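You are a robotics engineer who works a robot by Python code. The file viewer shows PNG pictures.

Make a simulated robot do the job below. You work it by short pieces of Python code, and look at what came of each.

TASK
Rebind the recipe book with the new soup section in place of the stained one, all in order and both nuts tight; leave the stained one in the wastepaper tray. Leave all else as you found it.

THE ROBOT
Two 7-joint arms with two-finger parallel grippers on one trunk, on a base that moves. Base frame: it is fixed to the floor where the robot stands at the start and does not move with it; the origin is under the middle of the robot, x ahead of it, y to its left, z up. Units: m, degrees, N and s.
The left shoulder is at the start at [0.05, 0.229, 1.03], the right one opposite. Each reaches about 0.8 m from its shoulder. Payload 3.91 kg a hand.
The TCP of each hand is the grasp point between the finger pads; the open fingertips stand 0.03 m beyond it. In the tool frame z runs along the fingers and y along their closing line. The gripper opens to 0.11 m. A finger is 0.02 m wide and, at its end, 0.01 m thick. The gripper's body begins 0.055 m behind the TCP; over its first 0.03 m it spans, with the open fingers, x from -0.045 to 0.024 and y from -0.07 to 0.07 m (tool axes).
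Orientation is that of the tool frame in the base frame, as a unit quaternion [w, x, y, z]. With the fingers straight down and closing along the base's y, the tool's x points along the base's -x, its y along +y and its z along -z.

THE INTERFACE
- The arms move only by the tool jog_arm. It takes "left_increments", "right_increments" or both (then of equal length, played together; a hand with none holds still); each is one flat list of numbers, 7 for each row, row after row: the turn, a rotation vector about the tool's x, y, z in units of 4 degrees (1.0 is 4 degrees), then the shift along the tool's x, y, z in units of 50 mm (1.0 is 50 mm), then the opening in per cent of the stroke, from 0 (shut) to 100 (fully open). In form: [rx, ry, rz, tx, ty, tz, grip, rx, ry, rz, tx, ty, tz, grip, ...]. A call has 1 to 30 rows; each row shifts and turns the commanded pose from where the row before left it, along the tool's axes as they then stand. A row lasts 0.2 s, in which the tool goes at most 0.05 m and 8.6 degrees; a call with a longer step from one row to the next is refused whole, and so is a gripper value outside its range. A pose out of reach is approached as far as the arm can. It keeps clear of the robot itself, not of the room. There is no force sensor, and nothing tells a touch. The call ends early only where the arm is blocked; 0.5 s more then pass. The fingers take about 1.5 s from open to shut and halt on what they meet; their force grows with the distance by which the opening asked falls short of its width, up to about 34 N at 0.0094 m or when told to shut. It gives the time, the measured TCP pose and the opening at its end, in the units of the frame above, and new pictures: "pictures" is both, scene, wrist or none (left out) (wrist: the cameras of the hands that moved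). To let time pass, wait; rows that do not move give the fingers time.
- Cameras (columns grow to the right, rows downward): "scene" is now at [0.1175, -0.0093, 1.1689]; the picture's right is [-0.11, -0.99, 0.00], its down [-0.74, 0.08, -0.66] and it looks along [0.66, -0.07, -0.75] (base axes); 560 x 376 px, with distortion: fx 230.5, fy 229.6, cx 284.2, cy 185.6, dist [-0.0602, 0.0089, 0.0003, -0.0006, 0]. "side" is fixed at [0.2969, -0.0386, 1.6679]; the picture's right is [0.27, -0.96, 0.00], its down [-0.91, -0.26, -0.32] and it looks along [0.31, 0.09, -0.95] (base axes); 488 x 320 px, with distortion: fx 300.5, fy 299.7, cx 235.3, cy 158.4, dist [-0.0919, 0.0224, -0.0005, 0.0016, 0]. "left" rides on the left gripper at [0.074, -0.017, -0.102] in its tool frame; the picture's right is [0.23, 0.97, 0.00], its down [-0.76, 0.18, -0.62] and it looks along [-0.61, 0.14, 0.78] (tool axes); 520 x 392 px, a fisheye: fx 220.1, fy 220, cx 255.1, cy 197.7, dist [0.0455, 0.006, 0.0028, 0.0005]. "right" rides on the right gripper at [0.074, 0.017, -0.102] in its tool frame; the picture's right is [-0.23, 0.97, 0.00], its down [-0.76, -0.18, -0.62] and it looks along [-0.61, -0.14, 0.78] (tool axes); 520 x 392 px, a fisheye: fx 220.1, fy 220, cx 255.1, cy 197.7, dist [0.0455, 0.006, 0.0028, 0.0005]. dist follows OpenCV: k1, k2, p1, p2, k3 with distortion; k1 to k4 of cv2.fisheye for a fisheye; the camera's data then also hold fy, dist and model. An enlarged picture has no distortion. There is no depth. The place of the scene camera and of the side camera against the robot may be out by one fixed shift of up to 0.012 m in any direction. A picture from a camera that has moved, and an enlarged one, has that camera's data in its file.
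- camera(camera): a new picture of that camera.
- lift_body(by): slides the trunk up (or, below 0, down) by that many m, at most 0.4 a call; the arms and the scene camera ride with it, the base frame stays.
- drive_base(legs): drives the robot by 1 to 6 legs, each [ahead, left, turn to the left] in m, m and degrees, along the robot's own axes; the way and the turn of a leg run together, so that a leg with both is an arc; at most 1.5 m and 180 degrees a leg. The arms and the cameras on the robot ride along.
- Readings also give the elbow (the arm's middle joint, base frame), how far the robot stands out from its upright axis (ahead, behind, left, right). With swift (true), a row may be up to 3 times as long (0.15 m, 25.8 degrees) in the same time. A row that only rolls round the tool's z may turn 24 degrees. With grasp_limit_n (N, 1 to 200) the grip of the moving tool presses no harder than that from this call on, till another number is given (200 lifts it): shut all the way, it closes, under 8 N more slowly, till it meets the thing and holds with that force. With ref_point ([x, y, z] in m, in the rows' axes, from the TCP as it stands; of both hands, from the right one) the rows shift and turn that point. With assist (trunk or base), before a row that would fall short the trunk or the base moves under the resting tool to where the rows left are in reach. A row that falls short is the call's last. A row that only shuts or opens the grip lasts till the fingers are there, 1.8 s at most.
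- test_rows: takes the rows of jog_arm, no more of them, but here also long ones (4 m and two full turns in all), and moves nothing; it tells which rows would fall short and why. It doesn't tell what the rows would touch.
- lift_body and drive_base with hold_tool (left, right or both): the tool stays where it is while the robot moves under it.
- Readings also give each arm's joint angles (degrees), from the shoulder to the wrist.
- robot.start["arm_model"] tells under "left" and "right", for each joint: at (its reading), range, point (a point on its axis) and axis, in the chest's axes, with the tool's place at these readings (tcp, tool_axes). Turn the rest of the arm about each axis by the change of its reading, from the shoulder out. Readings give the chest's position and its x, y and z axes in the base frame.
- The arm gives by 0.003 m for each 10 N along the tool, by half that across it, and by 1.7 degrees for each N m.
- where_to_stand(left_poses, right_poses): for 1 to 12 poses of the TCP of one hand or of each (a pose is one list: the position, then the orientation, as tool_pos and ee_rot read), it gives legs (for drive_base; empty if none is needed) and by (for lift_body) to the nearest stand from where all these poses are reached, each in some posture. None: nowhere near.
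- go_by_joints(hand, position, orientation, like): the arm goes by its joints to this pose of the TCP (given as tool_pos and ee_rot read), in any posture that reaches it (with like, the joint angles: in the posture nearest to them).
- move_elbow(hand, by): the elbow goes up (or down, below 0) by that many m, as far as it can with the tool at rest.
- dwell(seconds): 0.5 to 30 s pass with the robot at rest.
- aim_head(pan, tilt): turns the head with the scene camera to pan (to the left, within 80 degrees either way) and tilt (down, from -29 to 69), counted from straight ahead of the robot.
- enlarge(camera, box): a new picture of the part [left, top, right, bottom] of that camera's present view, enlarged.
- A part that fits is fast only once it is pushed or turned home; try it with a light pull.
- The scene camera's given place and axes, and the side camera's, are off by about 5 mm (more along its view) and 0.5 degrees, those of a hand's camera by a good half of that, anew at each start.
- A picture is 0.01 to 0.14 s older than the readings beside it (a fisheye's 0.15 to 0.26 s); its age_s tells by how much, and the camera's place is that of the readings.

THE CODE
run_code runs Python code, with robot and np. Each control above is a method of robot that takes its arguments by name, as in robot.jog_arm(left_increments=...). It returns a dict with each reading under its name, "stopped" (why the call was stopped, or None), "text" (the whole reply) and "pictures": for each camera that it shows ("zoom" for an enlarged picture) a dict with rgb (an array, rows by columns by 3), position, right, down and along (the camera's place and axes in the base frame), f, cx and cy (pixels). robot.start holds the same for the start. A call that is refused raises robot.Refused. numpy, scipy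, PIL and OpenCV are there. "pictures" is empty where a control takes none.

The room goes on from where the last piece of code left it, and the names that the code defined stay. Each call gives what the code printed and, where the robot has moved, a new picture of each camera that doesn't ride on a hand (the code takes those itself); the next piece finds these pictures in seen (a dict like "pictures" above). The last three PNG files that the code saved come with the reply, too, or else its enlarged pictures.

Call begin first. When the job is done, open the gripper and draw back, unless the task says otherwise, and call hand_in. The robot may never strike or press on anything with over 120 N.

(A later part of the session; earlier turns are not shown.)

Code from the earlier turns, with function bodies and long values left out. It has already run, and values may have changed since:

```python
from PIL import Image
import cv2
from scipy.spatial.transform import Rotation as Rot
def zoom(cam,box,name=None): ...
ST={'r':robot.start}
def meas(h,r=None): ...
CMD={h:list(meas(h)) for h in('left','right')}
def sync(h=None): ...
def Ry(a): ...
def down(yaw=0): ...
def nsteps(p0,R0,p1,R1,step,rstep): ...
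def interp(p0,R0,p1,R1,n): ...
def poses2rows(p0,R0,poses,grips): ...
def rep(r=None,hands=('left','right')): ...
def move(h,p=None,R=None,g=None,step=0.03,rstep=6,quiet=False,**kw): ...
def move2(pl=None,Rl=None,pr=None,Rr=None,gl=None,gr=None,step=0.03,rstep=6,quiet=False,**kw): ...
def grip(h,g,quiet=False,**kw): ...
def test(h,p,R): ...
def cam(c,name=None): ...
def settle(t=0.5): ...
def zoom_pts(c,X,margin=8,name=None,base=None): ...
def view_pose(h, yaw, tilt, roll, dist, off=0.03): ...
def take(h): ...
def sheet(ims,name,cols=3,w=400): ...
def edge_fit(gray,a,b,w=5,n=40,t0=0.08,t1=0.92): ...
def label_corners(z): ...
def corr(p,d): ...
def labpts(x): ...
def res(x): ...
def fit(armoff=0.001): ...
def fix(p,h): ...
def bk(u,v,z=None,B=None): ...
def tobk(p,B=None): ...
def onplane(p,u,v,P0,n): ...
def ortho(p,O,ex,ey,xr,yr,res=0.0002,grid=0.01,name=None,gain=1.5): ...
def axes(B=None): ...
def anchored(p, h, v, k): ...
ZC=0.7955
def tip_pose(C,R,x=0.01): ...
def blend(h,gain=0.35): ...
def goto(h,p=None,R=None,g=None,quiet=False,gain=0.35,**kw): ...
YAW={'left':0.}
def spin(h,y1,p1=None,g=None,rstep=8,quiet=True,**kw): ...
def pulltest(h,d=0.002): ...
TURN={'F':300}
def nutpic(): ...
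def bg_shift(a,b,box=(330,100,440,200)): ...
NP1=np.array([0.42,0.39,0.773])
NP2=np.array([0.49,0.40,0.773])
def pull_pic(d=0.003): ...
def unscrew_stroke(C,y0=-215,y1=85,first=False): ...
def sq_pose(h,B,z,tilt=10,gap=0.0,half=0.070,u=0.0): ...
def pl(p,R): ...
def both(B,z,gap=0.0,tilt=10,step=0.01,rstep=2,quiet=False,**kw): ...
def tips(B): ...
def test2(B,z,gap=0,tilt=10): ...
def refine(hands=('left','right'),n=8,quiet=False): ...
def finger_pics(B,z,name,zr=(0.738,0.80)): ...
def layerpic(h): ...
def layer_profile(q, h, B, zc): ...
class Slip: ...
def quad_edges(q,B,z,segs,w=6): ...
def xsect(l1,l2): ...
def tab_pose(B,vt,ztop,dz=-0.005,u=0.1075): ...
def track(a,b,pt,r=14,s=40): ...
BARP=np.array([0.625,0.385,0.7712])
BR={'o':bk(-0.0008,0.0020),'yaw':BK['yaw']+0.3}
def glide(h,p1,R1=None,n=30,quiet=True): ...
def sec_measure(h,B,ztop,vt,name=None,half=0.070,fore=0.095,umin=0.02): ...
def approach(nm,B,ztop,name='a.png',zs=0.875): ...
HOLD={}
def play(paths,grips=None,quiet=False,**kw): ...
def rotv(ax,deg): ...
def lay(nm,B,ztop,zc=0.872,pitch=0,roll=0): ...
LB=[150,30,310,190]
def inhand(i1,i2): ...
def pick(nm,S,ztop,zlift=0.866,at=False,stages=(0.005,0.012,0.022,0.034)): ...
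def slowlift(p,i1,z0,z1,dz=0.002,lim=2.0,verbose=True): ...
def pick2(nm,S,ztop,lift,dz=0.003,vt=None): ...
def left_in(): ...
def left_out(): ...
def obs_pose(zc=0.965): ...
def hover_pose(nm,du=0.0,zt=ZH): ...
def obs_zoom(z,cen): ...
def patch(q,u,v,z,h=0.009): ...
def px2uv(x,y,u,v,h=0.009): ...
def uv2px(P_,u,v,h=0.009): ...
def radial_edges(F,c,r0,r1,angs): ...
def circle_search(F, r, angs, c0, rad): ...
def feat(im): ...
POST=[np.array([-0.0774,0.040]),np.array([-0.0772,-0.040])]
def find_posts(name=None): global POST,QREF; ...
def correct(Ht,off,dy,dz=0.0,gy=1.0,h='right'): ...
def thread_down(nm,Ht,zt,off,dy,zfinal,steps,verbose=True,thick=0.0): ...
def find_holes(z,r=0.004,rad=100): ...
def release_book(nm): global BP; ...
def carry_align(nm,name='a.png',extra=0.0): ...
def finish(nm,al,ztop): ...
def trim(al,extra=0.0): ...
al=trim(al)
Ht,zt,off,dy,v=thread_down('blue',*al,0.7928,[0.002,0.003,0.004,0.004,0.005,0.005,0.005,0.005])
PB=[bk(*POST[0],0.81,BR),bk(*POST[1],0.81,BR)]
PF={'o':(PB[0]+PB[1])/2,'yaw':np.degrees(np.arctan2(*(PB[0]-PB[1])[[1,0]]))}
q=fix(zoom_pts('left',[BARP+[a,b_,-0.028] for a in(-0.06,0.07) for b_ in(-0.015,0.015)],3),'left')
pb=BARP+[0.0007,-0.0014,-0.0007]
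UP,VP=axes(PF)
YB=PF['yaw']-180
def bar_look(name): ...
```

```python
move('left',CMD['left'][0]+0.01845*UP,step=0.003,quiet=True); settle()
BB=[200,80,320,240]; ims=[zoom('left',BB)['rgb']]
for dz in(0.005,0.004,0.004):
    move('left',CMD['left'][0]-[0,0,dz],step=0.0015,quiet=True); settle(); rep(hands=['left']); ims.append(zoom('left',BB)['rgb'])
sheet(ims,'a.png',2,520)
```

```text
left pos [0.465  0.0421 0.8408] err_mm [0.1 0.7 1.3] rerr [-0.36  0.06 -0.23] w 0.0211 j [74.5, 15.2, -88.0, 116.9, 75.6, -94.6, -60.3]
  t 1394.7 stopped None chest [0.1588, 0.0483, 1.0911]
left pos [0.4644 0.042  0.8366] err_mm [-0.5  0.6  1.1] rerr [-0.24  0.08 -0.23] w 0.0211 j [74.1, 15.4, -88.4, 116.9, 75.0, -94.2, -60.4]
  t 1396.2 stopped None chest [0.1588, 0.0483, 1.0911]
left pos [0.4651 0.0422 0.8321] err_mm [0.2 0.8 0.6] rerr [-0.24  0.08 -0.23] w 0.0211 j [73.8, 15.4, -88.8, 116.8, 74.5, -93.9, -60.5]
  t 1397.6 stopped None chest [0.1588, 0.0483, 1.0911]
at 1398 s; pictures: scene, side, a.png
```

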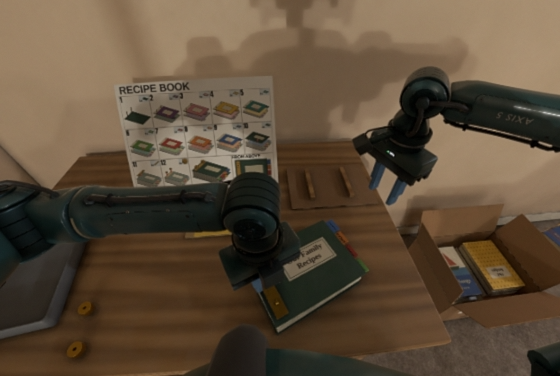

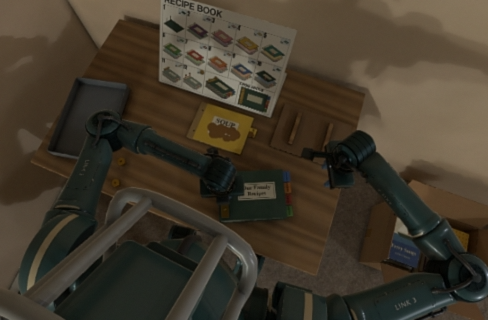

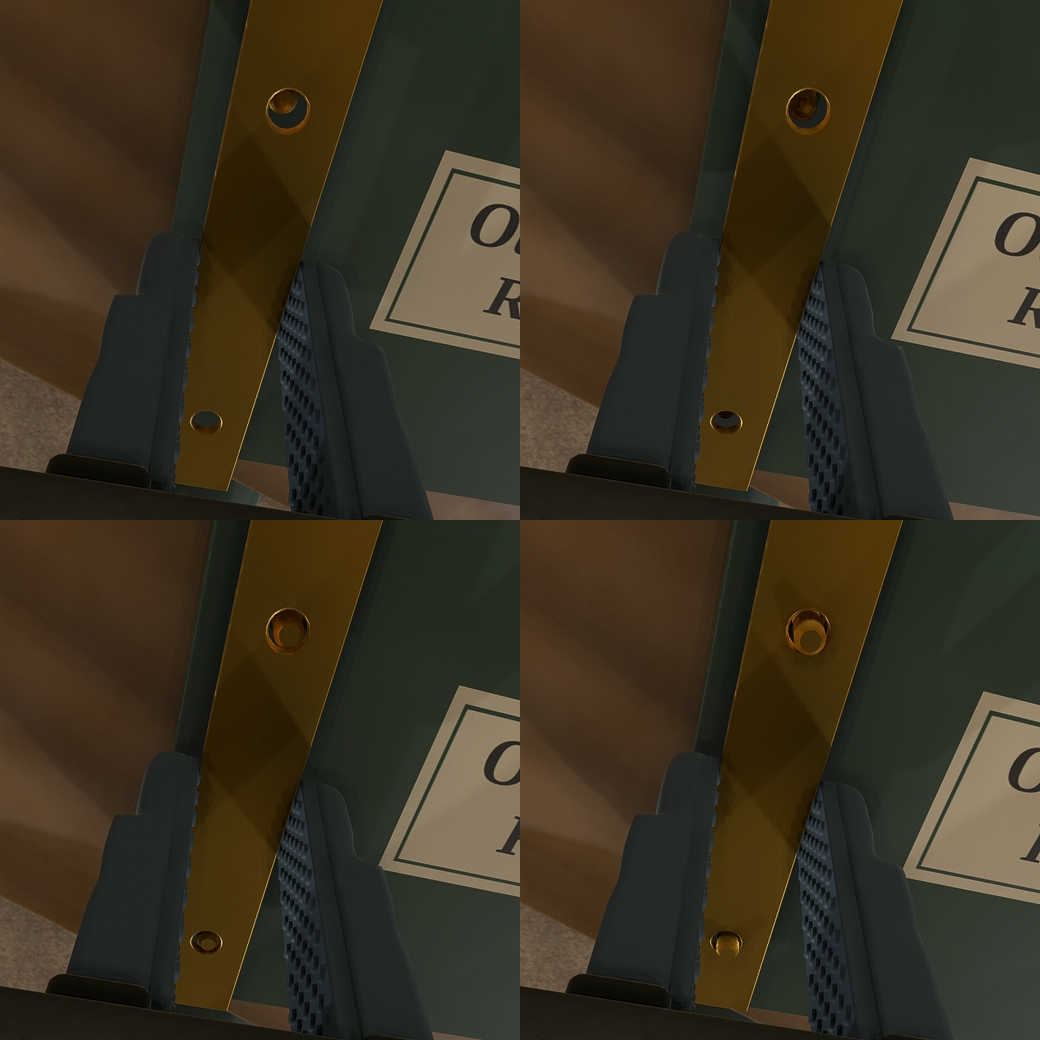

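```python
for i in range(5):
    move('left',CMD['left'][0]-[0,0,0.0015],step=0.0015,quiet=True); settle(); print(round(CMD['left'][0][2],4),meas('left')[0])
    if CMD['left'][0][2]<0.8245: break
move('left',[*CMD['left'][0][:2],0.8258],quiet=True); grip('left',32,quiet=True); settle()
move('left',CMD['left'][0]+[0,0,0.03],step=0.005,quiet=True); zoom('left',[180,60,340,240],'a.png')
move('left',CMD['left'][0]+[0,0,0.05],quiet=True); spin('left',-100,[0.55,0.28,0.90],g=42)
# right hand to its steadying heading
YAW['right']=np.degrees(np.arctan2(-CMD['right'][1][1,0],-CMD['right'][1][0,0])); print(YAW)
move('right',[0.62,-0.18,0.90],down(YAW['right']),quiet=True); spin('right',BR['yaw']-270,g=60); settle()
r=robot.lift_body(by=0.06); r=robot.drive_base(legs=[[-0.14,-0.04,0]]); ST['r']=r; print(r['stopped'],r['robot x, y, heading']); settle(1); sync(); refine(n=6); rep()
```

```text
0.83 [0.4652 0.0423 0.8316]
0.8285 [0.4657 0.0427 0.8297]
0.827 [0.4663 0.0434 0.8293]
0.8255 [0.466  0.0432 0.8259]
0.824 [0.4654 0.0424 0.8274]
{'left': -100, 'right': np.float64(-71.89106867053671)}
None [0.0206, 0.0093, -0.4]
left offset mm [0.93 0.98 0.25] deg [-0.01  0.1   0.05] sd [0.68 0.72 0.48] [0.1  0.06 0.05]
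right offset mm [0.45 1.02 1.13] deg [ 0.05 -0.06 -0.11] sd [0.65 0.2  0.57] [0.11 0.08 0.05]
left pos [0.4095 0.2402 0.9602] err_mm [ 1.9  0.9 -0.2] rerr [-0.07  0.09 -0.  ] w 0.046 j [78.7, 58.2, -77.6, 120.0, 86.0, -95.3, -39.1]
right pos [ 0.4769 -0.221   0.9594] err_mm [0.1 0.1 0.5] rerr [ 0.03 -0.16 -0.16] w 0.0661 j [90.9, 50.7, -92.1, 103.4, -90.0, 88.6, 123.8]
  t 1429.0 stopped None chest [0.0177, 0.0097, 1.1559]
at 1429 s; pictures: scene, side, a.png
```

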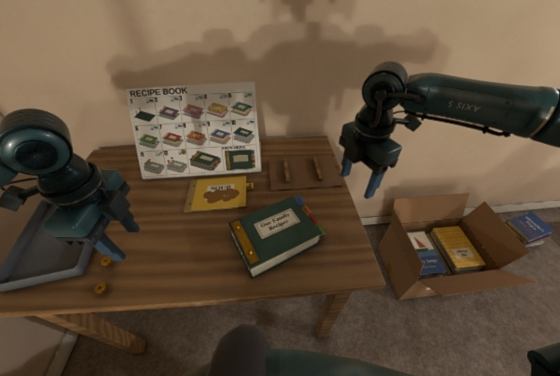

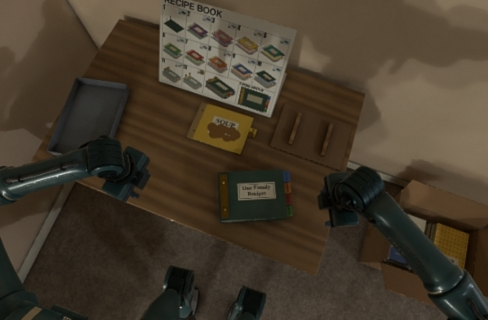

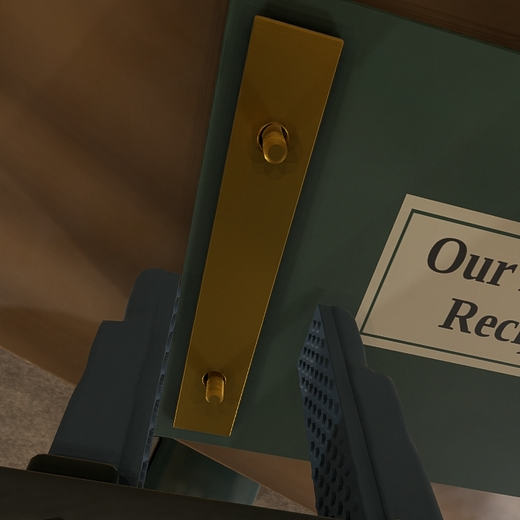

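```python
Rh=down(BR['yaw']+90)@Ry(-35)
goto('right',tip_pose(bk(0.075,0,ZC+0.05,BR),Rh),Rh,quiet=True)
goto('right',tip_pose(bk(0.075,0,ZC+0.006,BR),Rh),Rh,step=0.01,quiet=True)
move('right',tip_pose(bk(0.075,0,ZC-0.005,BR),Rh),step=0.002,quiet=True); settle(); rep(hands=['right'])
print('tip z',(meas('right')[0]+meas('right')[1]@[0.01,0,0.03])[2])
def circ_rel(X,z,r,name=None,rad=120,half=0.02):
    # centre of a circle near X (height z) in the left camera, told against the commanded tool pose
    q=fix(zoom_pts('left',[np.array([X[0]+a,X[1]+b_,z]) for a in(-half,half) for b_ in(-half,half)],1),'left')
    res=half/200; im=ortho(q,[X[0],X[1],z],[1,0,0],[0,1,0],(-half,half),(-half,half),res,grid=0,gain=1)
    F=cv2.GaussianBlur(np.log(im.astype(np.float32)+6),(0,0),1.5)
    c,s=circle_search(F,r/res,np.radians(np.arange(0,360,5)),(200,200),rad)
    o=np.array([X[0]-half+c[0]*res,X[1]+half-c[1]*res,z]); pm,Rm=meas('left'); pc,Rc=CMD['left']; t=Rm.T@(o-pm); o2=pc+Rc@t
    im=np.clip(im*1.6,0,255).astype(np.uint8); cv2.circle(im,tuple(int(k) for k in c),int(r/res),(0,255,255),1)
    if name: Image.fromarray(im).save(name)
    print('in tool mm',np.round(t*1000,2),'at',o2); return o2,t,im
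spin('left',20,NP2+[0,0,0.10]); goto('left',NP2+[0,0,0.025],quiet=True); refine(['left'],n=4,quiet=True)
o,t,im=circ_rel(NP2,0.758,0.0118,'a.png')
```

```text
right pos [ 0.5189 -0.1119  0.8247] err_mm [ 1.2 -0.5  3.9] rerr [0.22 0.07 0.21] w 0.0661 j [66.9, 34.3, -84.1, 71.5, -70.0, 68.9, 97.7]
  t 1437.0 stopped None chest [0.0175, 0.0087, 1.1542]
tip z 0.7944263620181126
in tool mm [ 0.96 -0.32 40.6 ] at [0.4892 0.3994 0.7574]
at 1448 s; pictures: scene, side, a.png
```

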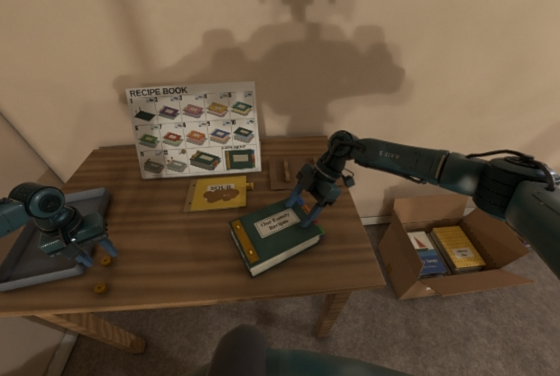

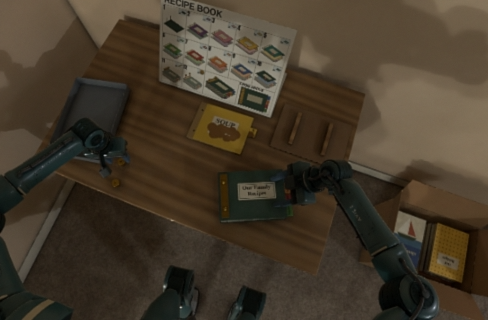

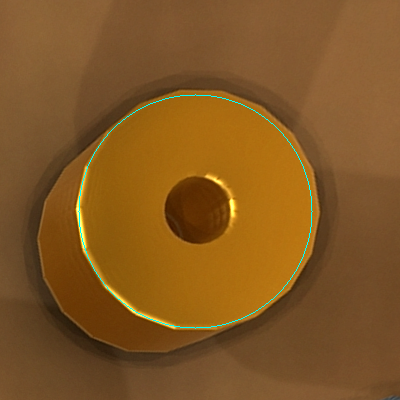

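```python
def get_nut(o):
    p=np.array([o[0],o[1],0.7735]); move('left',p+[0,0,0.015],quiet=True); move('left',p,step=0.004,quiet=True); settle()
    grip('left',0,quiet=True); settle(); rep(hands=['left']); assert 0.021<ST['r']['left_width']<0.025
    move('left',p+[0,0,0.02],step=0.004,quiet=True); move('left',p+[0,0,0.12],quiet=True)
def nut_and_post(Pp,name):
    pm,Rm=meas('left'); Xn=pm+Rm@[0,0,0.0155]
    on,tn,i1=circ_rel(Xn,Xn[2],0.0118,rad=40)
    op,tp,i2=circ_rel(Pp,0.810,0.002,rad=130,half=0.007)
    Image.fromarray(np.hstack([i1,i2])).save(name); return on,op
get_nut(o)
Pb=bk(0,0.04,0.81,PF); Pf=bk(0,-0.04,0.81,PF)
spin('left',85,Pb+[0,0,0.085]); goto('left',Pb+[0.0,0,0.07],quiet=True); refine(['left'],n=4,quiet=True); rep(hands=['left'])
on,op=nut_and_post(Pb,'a.png'); print((op-on)*1000)
```

```text
left pos [0.4902 0.3988 0.7736] err_mm [ 1.  -0.6  0.1] rerr [0.   0.   0.04] w 0.0228 j [59.2, 58.7, -80.2, 81.1, 76.7, -71.2, 43.3]
  t 1451.8 stopped None chest [0.0175, 0.0092, 1.1535]
left pos [0.5027 0.0545 0.88  ] err_mm [ 0.1 -0.3 -0. ] rerr [ 0.08 -0.08 -0.27] w 0.0228 j [71.0, 18.0, -78.8, 84.1, 71.4, -93.1, 148.7]
  t 1465.4 stopped None chest [0.0167, 0.01, 1.1554]
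in tool mm [-0.26  0.43 15.5 ] at [0.5022 0.0551 0.8645]
in tool mm [ 4.14  0.69 69.99] at [0.5015 0.0508 0.81  ]
[ -0.6503  -4.3572 -54.4933]
at 1465 s; pictures: scene, side, a.png
```

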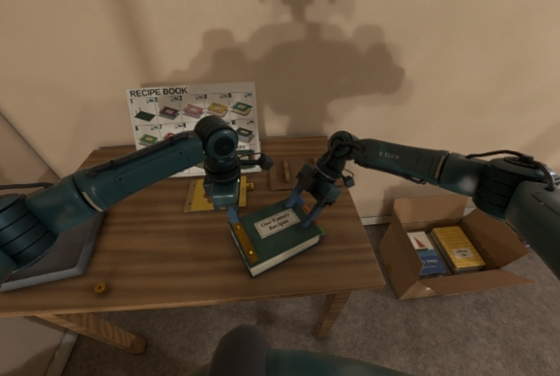

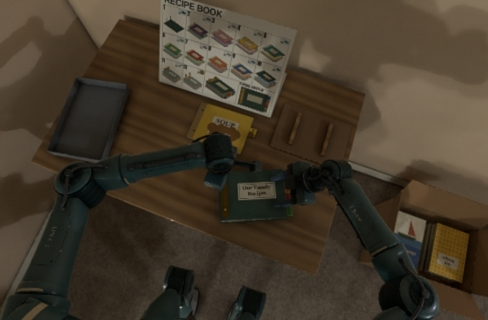

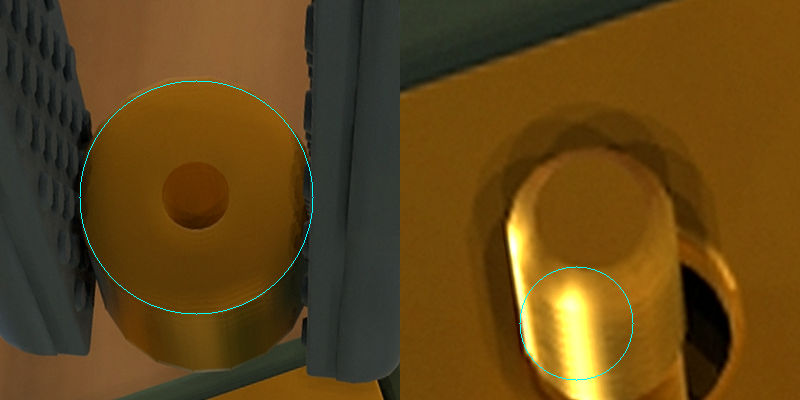

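```python
C=CMD['left'][0]+[0,-0.0004,0]; C[2]=0.848
move('left',C,step=0.005,quiet=True); settle(); ims=[nutpic()]
for z in (0.844,0.841,0.839,0.837,0.8355,0.834):
    move('left',[C[0],C[1],z],step=0.0015,quiet=True); settle(); print(z,np.round((meas('left')[0]-CMD['left'][0])*1000,1),meas('left')[0][2]); ims.append(nutpic())
sheet([ims[0],ims[2],ims[-1]],'a.png',3,400)
```

```text
0.844 [-0.4 -0.1 -0.7] 0.8433
0.841 [-1.  -0.5 -1.7] 0.8393
0.839 [-0.3 -0.4 -0.7] 0.8383
0.837 [-1.2 -0.5  0. ] 0.837
0.8355 [-1.1 -0.4  0.3] 0.8358
0.834 [-0.8 -0.6  1.8] 0.8358
at 1475 s; pictures: scene, side, a.png
```

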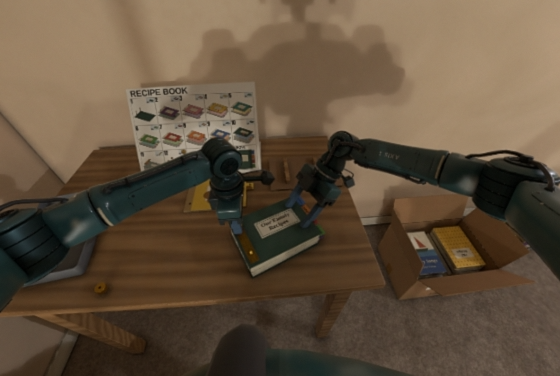

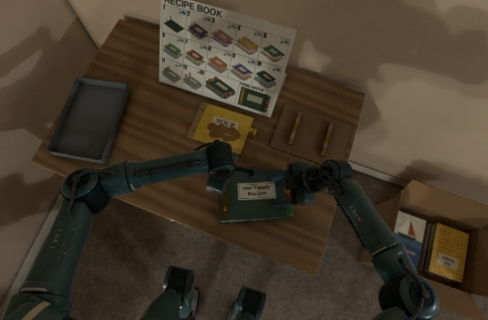

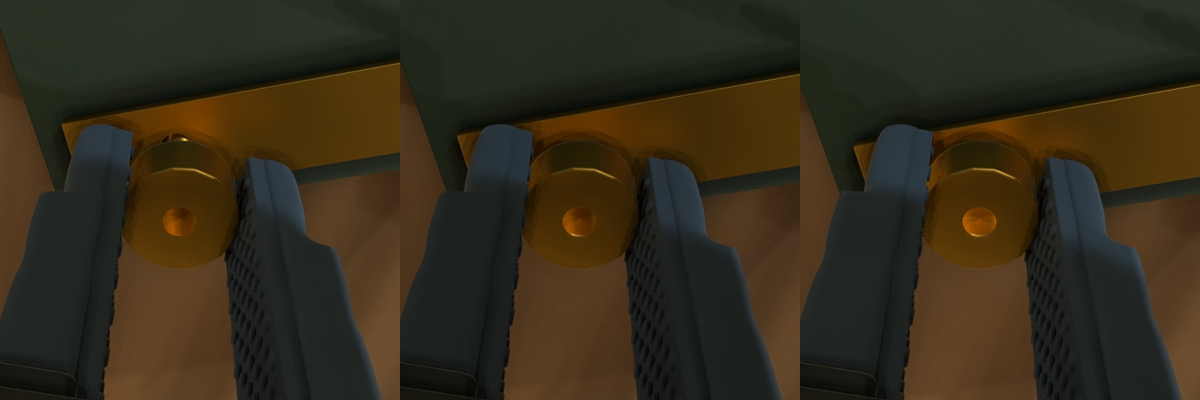

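```python
def yawerr(h='left'): return float(np.degrees(Rot.from_matrix(meas(h)[1]@CMD[h][1].T).as_rotvec()[2]))
for y in (10,-65,-140,-215):
    spin('left',y); settle(); print(y,'yaw lag',round(yawerr(),2),np.round((meas('left')[0]-CMD['left'][0])*1000,1),ST['r']['left_joint angles'][6])
TURN['B_on']=300
z0=meas('left')[0][2]; i0=nutpic()
move('left',[C[0],C[1],z0+0.0025],step=0.002,quiet=True); settle(); print('pull: rise mm',round((meas('left')[0][2]-z0)*1000,1)); i1=nutpic()
move('left',[C[0],C[1],z0],quiet=True)
sheet([i0,i1],'a.png',2,520)
```

```text
10 yaw lag 0.1 [-1.1 -0.   1.5] 73.9
-65 yaw lag 0.07 [-1.2  1.1  1.1] -0.1
-140 yaw lag 0.13 [-0.3  0.3  1. ] -74.6
-215 yaw lag 0.2 [ 0.2 -0.5  2. ] -148.9
pull: rise mm 0.1
at 1488 s; pictures: scene, side, a.png
```

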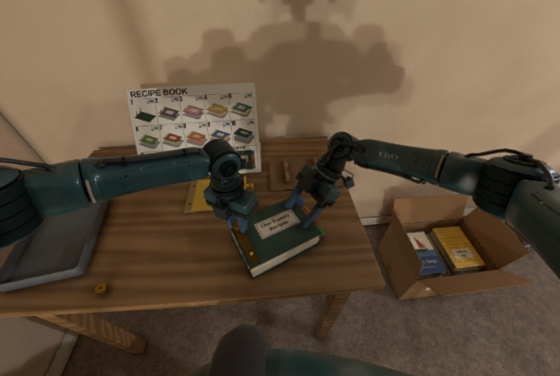

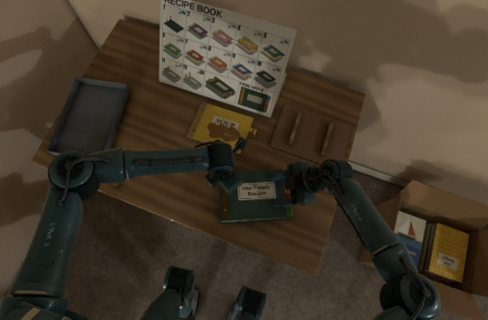

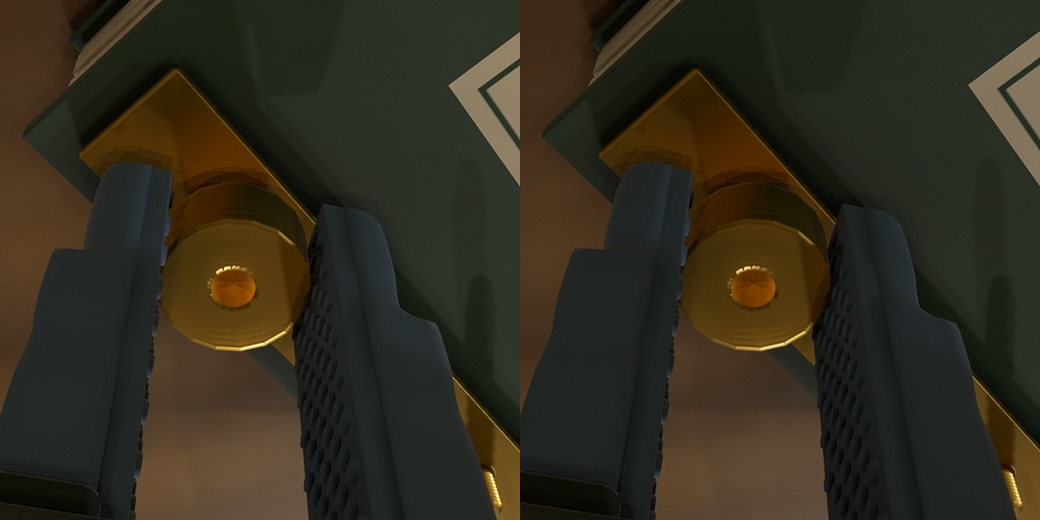

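```python
def screw_stroke(C,key,sub=75,lim=0.7):
    grip('left',42,quiet=True); spin('left',85); settle(); blend('left',0.3); move('left',C,down(85),quiet=True); settle()
    grip('left',0,quiet=True); settle(); move('left',C-[0,0,0.0007],quiet=True); log=[]
    y=85
    while y>-215:
        y=max(-215,y-sub); spin('left',y); settle(); e=yawerr(); log.append(round(e,2)); TURN[key]+=sub
        if e>lim: break
    print(TURN[key],'lag',log,'err',np.round((meas('left')[0]-CMD['left'][0])*1000,1),'w',ST['r']['left_width'],'elbow z',ST['r']['left_elbow'][2])
    return e>lim
C=np.array([C[0]-0.0005,C[1],0.8345]); tight=False
for i in range(5):
    tight=screw_stroke(C,'B_on',sub=75 if TURN['B_on']<850 else 25); C=C-[0,0,0.0005]
    if tight: break
Image.fromarray(nutpic()).save('a.png'); rep()
```

```text
600 lag [-0.36, -0.25, -0.12, -0.38] err [-1.2 -1.  -0.6] w 0.023 elbow z 1.0988
900 lag [-0.48, -0.35, -0.38, -0.17] err [-0.6 -0.1  0.2] w 0.023 elbow z 1.0998
1200 lag [-0.16, -0.2, -0.13, 0.05, -0.09, -0.35, -0.32, -0.32, -0.38, -0.07, -0.33, -0.02] err [ 1.2 -0.2  0.2] w 0.0229 elbow z 1.1011
1500 lag [-0.16, 0.17, -0.02, 0.18, 0.01, 0.07, -0.0, -0.0, -0.12, -0.3, 0.36, -0.02] err [-1.3 -0.8 -0.2] w 0.0225 elbow z 1.1026
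1800 lag [0.0, 0.02, 0.21, 0.18, 0.38, 0.07, -0.16, -0.07, -0.01, 0.4, 0.36, -0.02] err [-0.5 -0.   0.1] w 0.0225 elbow z 1.1027
left pos [0.5016 0.0544 0.8319] err_mm [-0.5 -0.   0.1] rerr [ 0.11 -0.03 -0.02] w 0.0225 j [80.4, 17.0, -100.8, 80.8, 82.9, -75.3, -149.3]
right pos [ 0.5192 -0.1121  0.8246] err_mm [ 1.5 -0.7  3.8] rerr [0.1 0.2 0. ] w 0.0661 j [67.9, 34.3, -85.6, 71.3, -68.9, 68.3, 97.6]
  t 1634.9 stopped None chest [0.0173, 0.0096, 1.1548]
at 1635 s; pictures: scene, side, a.png
```

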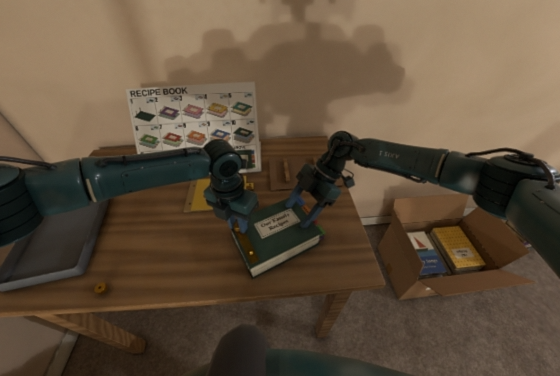

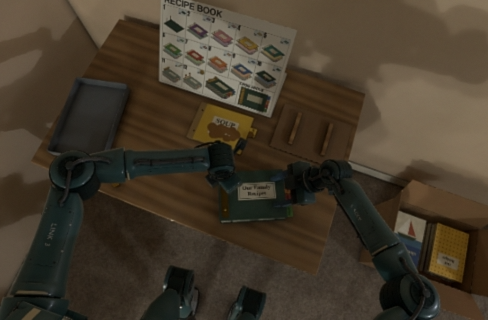

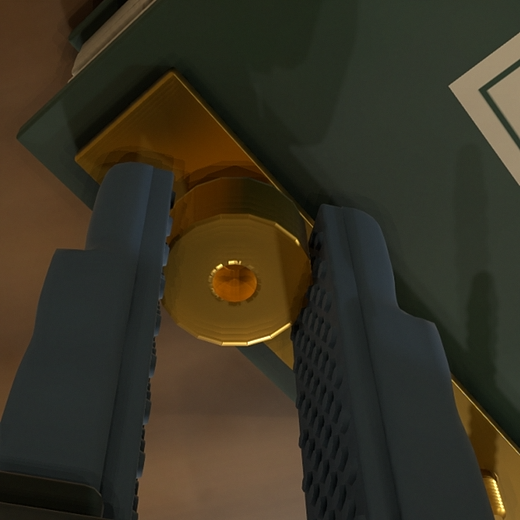

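```python
def nut_ortho():
    pm,Rm=meas('left'); z=0.8170+0*pm[2]
    q=fix(zoom_pts('left',[np.array([pm[0]+a,pm[1]+b_,z]) for a in(-0.014,0.014) for b_ in(-0.014,0.014)],0),'left')
    return ortho(q,[pm[0],pm[1],z],[1,0,0],[0,1,0],(-0.015,0.015),(-0.015,0.015),0.00005,grid=0,gain=1.0)
def facet_phase(im):
    F=cv2.GaussianBlur(np.log(im.astype(np.float32)+6),(0,0),1.5)
    gx=cv2.Sobel(F,cv2.CV_32F,1,0,ksize=5); gy=cv2.Sobel(F,cv2.CV_32F,0,1,ksize=5)
    c,_=circle_search(F,0.0118/0.00005,np.radians(np.arange(0,360,5)),(300,300),50)
    yy,xx=np.mgrid[:600,:600]; r=np.hypot(xx-c[0],yy-c[1]); th=np.arctan2(-(yy-c[1]),xx-c[0]); m=(r>222)&(r<250)
    acc=0
    for k in range(3):
        a=np.arctan2(-gy[...,k],gx[...,k]); w=gx[...,k]**2+gy[...,k]**2; ok=m&(np.abs(np.sin(a-th))<0.3)
        # leave out the finger sides
        ty=meas('left')[1][:,1]; ok&=np.abs(np.cos(th)*ty[0]+np.sin(th)*ty[1])<0.8
        acc=acc+(np.minimum(w[ok],np.percentile(w[ok],90))*np.exp(16j*a[ok])).sum()/np.minimum(w[ok],np.percentile(w[ok],90)).sum()
    return round(float(np.degrees(np.angle(acc))/16%22.5),1),round(float(abs(acc)/3),2)
ims=[]
for y in (-215,-220,-225,-230):
    if y!=-215: spin('left',y); settle()
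    im=nut_ortho(); ims.append(np.clip(im*1.6,0,255).astype(np.uint8)); print(y,facet_phase(im),'lag',round(yawerr(),2),'w',ST['r']['left_width'],ST['r']['left_joint angles'][6])
sheet(ims,'a.png',2,520)
```

```text
-215 (1.5, 0.31) lag -0.02 w 0.0225 -149.3
-220 (3.0, 0.24) lag 0.38 w 0.0225 -153.9
-225 (4.7, 0.27) lag 0.33 w 0.0226 -158.7
-230 (5.3, 0.27) lag 0.05 w 0.023 -164.2
at 1638 s; pictures: scene, side, a.png
```

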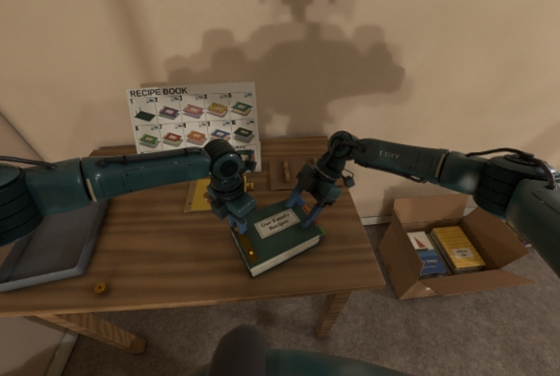

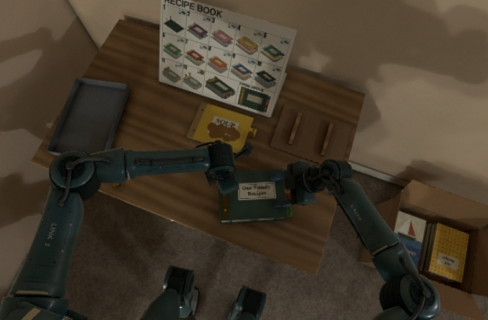

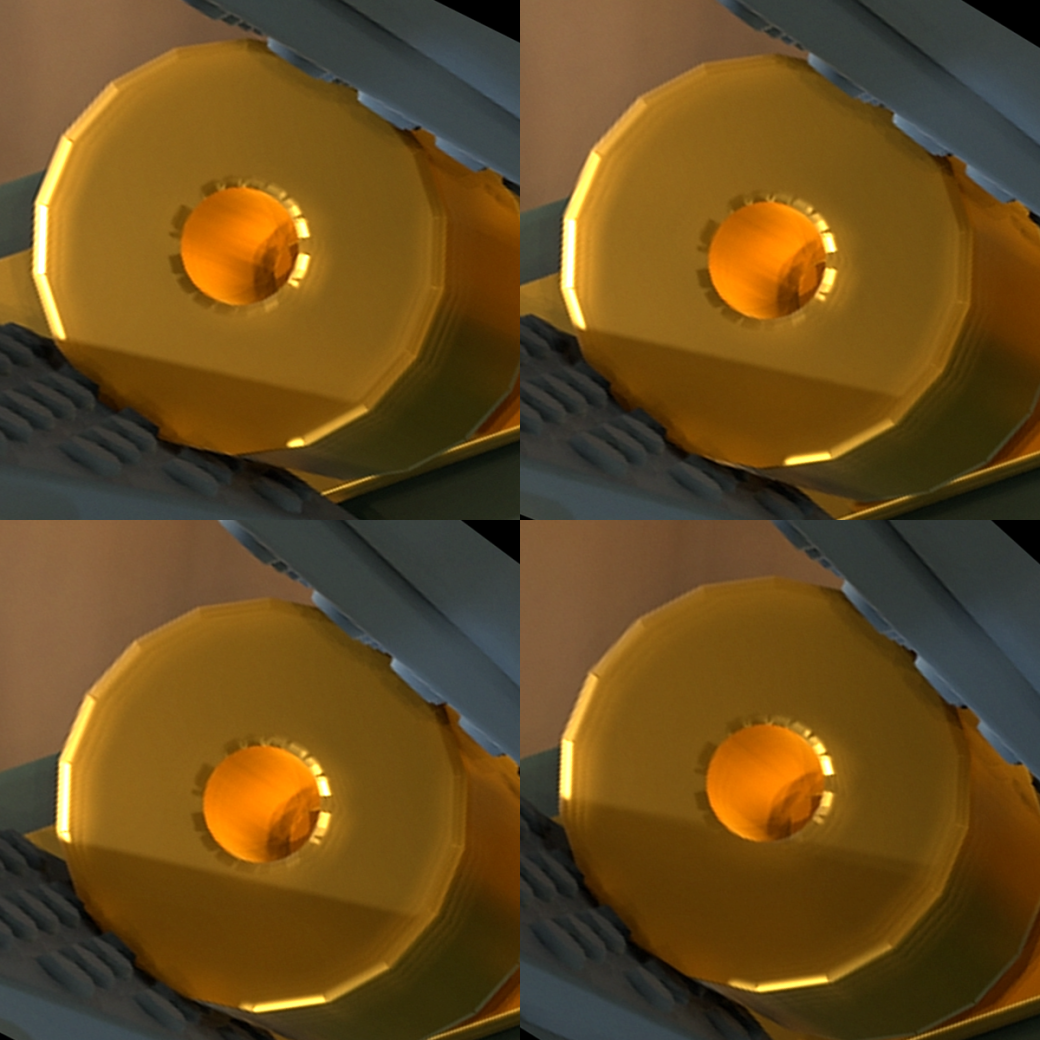

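```python
grip('left',42,quiet=True); settle(); move('left',CMD['left'][0]+[0,0,0.06],step=0.01,quiet=True)
spin('left',-100,[0.46,0.2,0.90]); spin('left',20,NP1+[0,0,0.10]); goto('left',NP1+[0,0,0.025],quiet=True); refine(['left'],n=4,quiet=True)
o,t,im=circ_rel(NP1,0.758,0.0118,'b.png'); assert np.linalg.norm(t[:2])<0.005
get_nut(o)
spin('left',85,Pf+[0,0,0.085]); goto('left',Pf+[0.0,0,0.07],quiet=True); refine(['left'],n=4,quiet=True); rep(hands=['left'])
on,op=nut_and_post(Pf,'a.png'); print((op-on)*1000, 'Pf',Pf,'cmd-meas',(CMD['left'][0]-meas('left')[0])*1000)
```

```text
in tool mm [ 1.55 -0.83 39.4 ] at [0.4188 0.3887 0.7586]
left pos [0.4187 0.3883 0.7725] err_mm [-0.1 -0.4 -1. ] rerr [-0.07 -0.25 -0.08] w 0.0223 j [69.9, 68.5, -101.5, 98.5, 76.9, -61.4, 54.2]
  t 1658.9 stopped None chest [0.0162, 0.0087, 1.1583]
left pos [0.4277 0.0296 0.8799] err_mm [ 0.8  0.8 -0.1] rerr [-0.25 -0.07 -0.11] w 0.0222 j [79.5, 19.3, -93.6, 99.6, 79.0, -84.6, 166.3]
  t 1671.9 stopped None chest [0.0153, 0.0105, 1.1554]
in tool mm [ 1.18  0.9  15.5 ] at [0.4259 0.0277 0.8645]
in tool mm [ 1.83  1.83 69.91] at [0.4249 0.0272 0.8101]
[ -0.9819  -0.5663 -54.4019] Pf [0.4269 0.0288 0.81  ] cmd-meas [-0.7774 -0.7751  0.1   ]
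at 1672 s; pictures: scene, side, b.png, a.png
```

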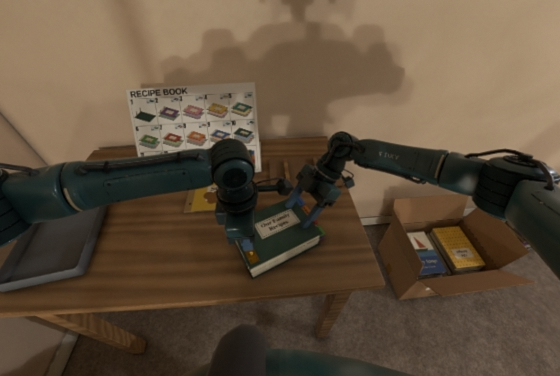

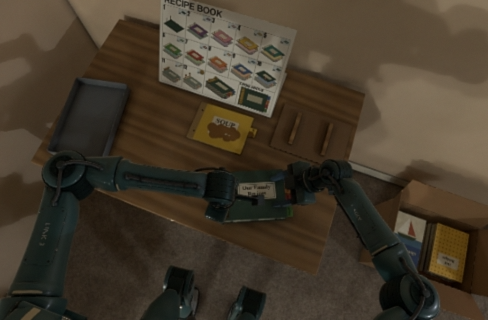

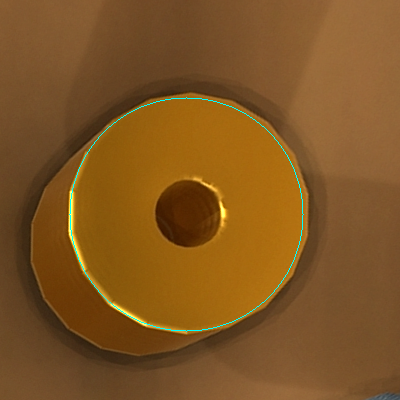

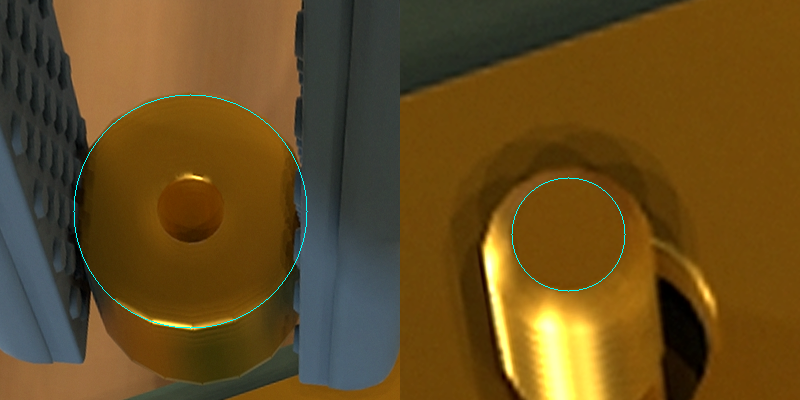

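```python
C=CMD['left'][0]+[-0.001,-0.0008,0]; C[2]=0.848
move('left',C,step=0.005,quiet=True); settle(); ims=[nutpic()]
for z in (0.844,0.841,0.839,0.837,0.8355,0.834):
    move('left',[C[0],C[1],z],step=0.0015,quiet=True); settle(); e=meas('left')[0]-CMD['left'][0]; print(z,np.round(e*1000,1),meas('left')[0][2]); ims.append(nutpic())
    assert e[2]<0.003 or z<0.836
for y in (10,-65,-140,-215):
    spin('left',y); settle(); print(y,'yaw lag',round(yawerr(),2),np.round((meas('left')[0]-CMD['left'][0])*1000,1),ST['r']['left_joint angles'][6])
TURN['F_on']=300
z0=meas('left')[0][2]; i0=nutpic()
move('left',[C[0],C[1],z0+0.0025],step=0.002,quiet=True); settle(); print('pull: rise mm',round((meas('left')[0][2]-z0)*1000,1)); i1=nutpic()
move('left',[C[0],C[1],z0],quiet=True)
sheet([ims[0],ims[-1],i0,i1],'a.png',2,480)
```

```text
0.844 [-0.3  1.2  1. ] 0.845
0.841 [-1.1  0.4  0.1] 0.8411
0.839 [ 0.5 -0.3 -0.4] 0.8386
0.837 [ 0.6 -0.4  1.1] 0.8381
0.8355 [ 0.5 -0.4  2.5] 0.838
0.834 [ 0.6 -0.4  4. ] 0.838
10 yaw lag 0.1 [-0.6  0.9  2.9] 91.6
-65 yaw lag 0.16 [0.2 2.3 3.3] 17.0
-140 yaw lag 0.13 [2.  1.5 3. ] -57.6
-215 yaw lag 0.34 [ 1.6 -0.3  2.2] -132.0
pull: rise mm 0.1
at 1694 s; pictures: scene, side, a.png
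```

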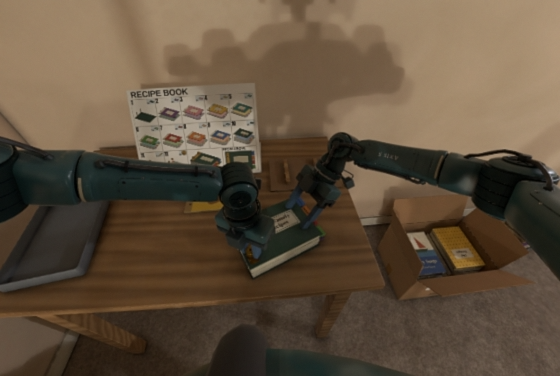

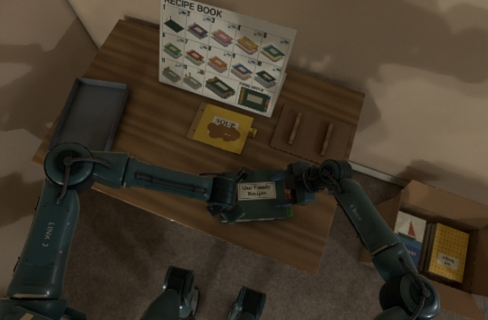

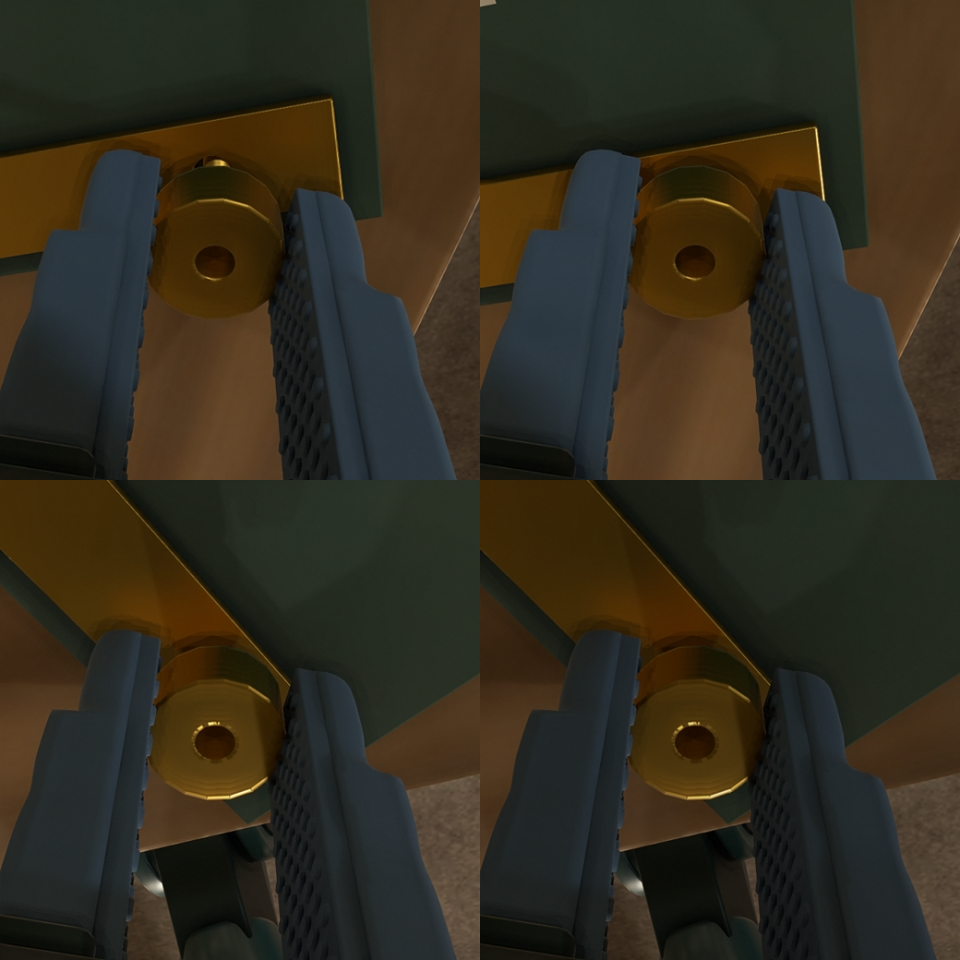

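```python
def screw_stroke(C,key,sub=75):
    grip('left',42,quiet=True); spin('left',80); settle(); blend('left',0.3); move('left',C,down(80),quiet=True); settle()
    grip('left',0,quiet=True); settle(); move('left',C-[0,0,0.0007],quiet=True); log=[]; ws=[]
    y=80
    while y>-220:
        y=max(-220,y-sub); spin('left',y); settle(); log.append(round(yawerr(),1)); ws.append(int(round(ST['r']['left_width']*1e4))); TURN[key]+=sub
    print(TURN[key],'lag',log,'w',ws,'err',np.round((meas('left')[0]-CMD['left'][0])*1000,1))
    return ws
C=np.array([C[0]+0.0008,C[1]+0.001,0.8348])
for i in range(5):
    ws=screw_stroke(C,'F_on',sub=75 if TURN['F_on']<850 else 30); C=C-[0,0,0.0005]
    if TURN['F_on']>=1500 and max(ws)-min(ws)>=3: break
ims=[]
for y in (-220,-225,-230,-235):
    if y!=-220: spin('left',y); settle()
    im=nut_ortho(); ims.append(np.clip(im*1.6,0,255).astype(np.uint8)); print(y,'lag',round(yawerr(),2),'w',ST['r']['left_width'])
sheet(ims,'a.png',2,520)
```

```text
600 lag [-0.1, -0.2, 0.1, -0.2] w [225, 225, 225, 225] err [-0.1  2.2 -1.3]
900 lag [-0.1, -0.0, -0.1, -0.3] w [226, 226, 226, 226] err [ 1.1 -0.  -0.4]
1200 lag [-0.5, -0.2, -0.3, -0.2, -0.2, -0.2, -0.1, -0.2, -0.2, -0.3] w [224, 224, 224, 224, 224, 224, 224, 224, 224, 224] err [ 0.1 -0.8  0.1]
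1500 lag [-0.4, -0.3, -0.2, -0.1, -0.2, 0.0, -0.1, -0.4, -0.4, -0.1] w [225, 225, 225, 226, 227, 227, 227, 227, 227, 227] err [-0.5  0.6 -1. ]
1800 lag [0.3, 0.4, 0.4, 0.1, 0.4, 0.3, 0.3, 0.5, 0.2, 0.4] w [223, 225, 225, 224, 225, 226, 226, 226, 223, 226] err [2.2 0.2 1. ]
-220 lag 0.38 w 0.0226
-225 lag 0.23 w 0.0224
-230 lag 0.2 w 0.0224
-235 lag -0.18 w 0.0229
at 1830 s; pictures: scene, side, a.png
```

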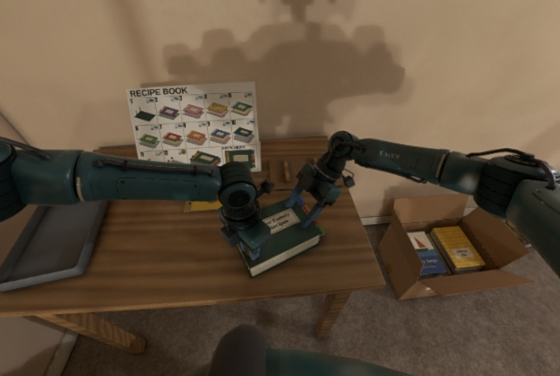

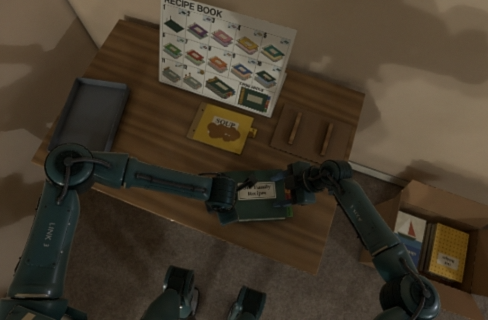

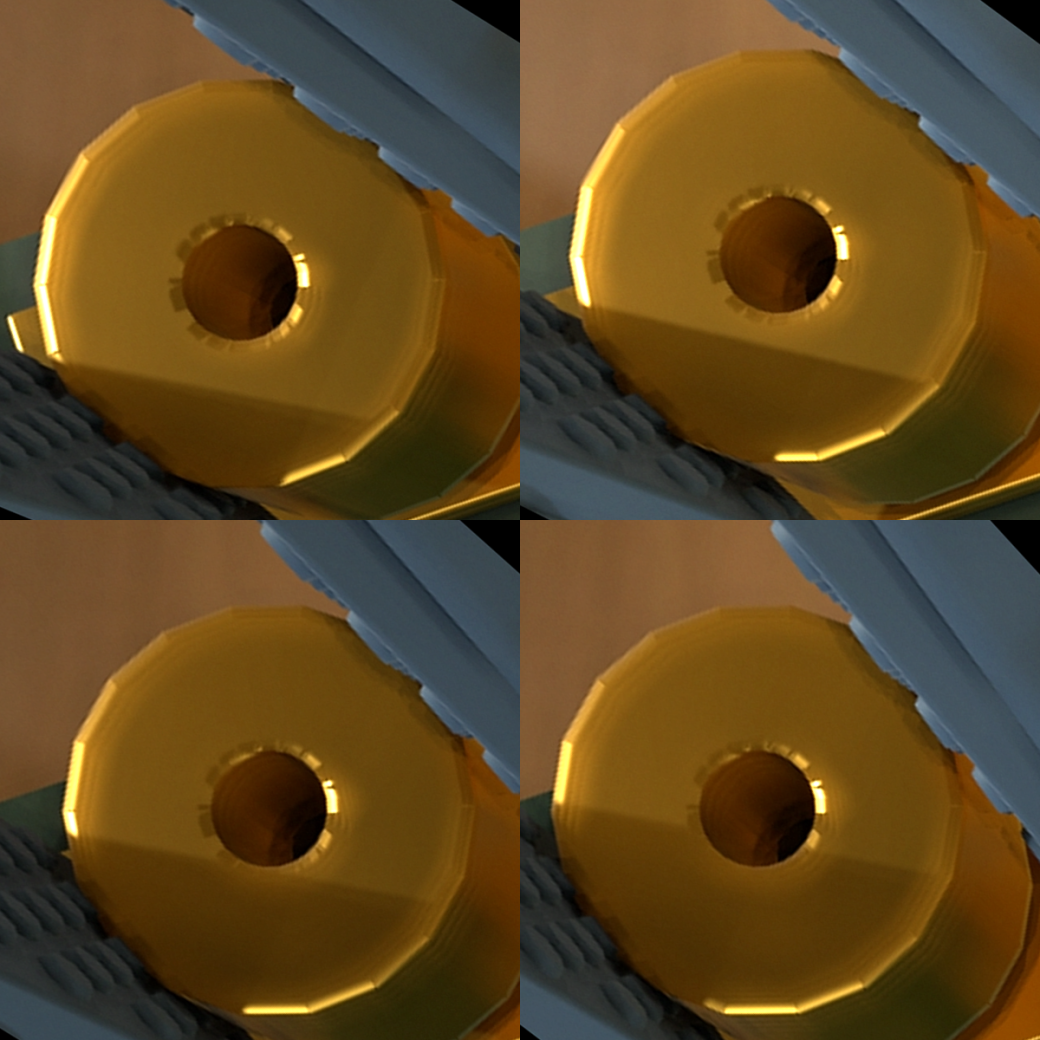

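```python
grip('left',42,quiet=True); settle(); move('left',CMD['left'][0]+[0,0,0.04],step=0.01,quiet=True)
spin('left',-120); goto('left',Pb+[0,0,0.05],quiet=True); refine(['left'],n=4,quiet=True)
o,t,im=circ_rel(Pb,0.8170,0.0118,'b.png'); assert np.linalg.norm(t[:2])<0.004
C=np.array([o[0],o[1],0.8325]); move('left',C,step=0.005,quiet=True); settle(); grip('left',0,quiet=True); settle()
ims=[]; ws=[]
for y in (-120,-127,-134,-141,-160,-180):
    if y!=-120: spin('left',y); settle()
    ims.append(np.clip(nut_ortho()*1.6,0,255).astype(np.uint8)); print(y,'lag',round(yawerr(),2),'w',ST['r']['left_width'])
sheet(ims,'a.png',3,380)
grip('left',42,quiet=True); settle(); move('left',CMD['left'][0]+[0,0,0.06],step=0.01,quiet=True)
spin('left',PF['yaw']-90,bk(-0.10,0,0.90,PF),g=100)
Rs=down(PF['yaw']-90)@Ry(-50); ps=bk(-0.075,0,0.83,PF); t=test('left',ps,Rs); print(t)
```

```text
in tool mm [ 0.36 -0.74 43.9 ] at [0.502  0.0556 0.8162]
-120 lag -0.2 w 0.0226
-127 lag 0.64 w 0.0223
-134 lag 0.67 w 0.0224
-141 lag 0.62 w 0.0229
-160 lag 0.62 w 0.0223
-180 lag 0.46 w 0.0225
every row is in reach
at 1860 s; pictures: scene, side, b.png, a.png
```

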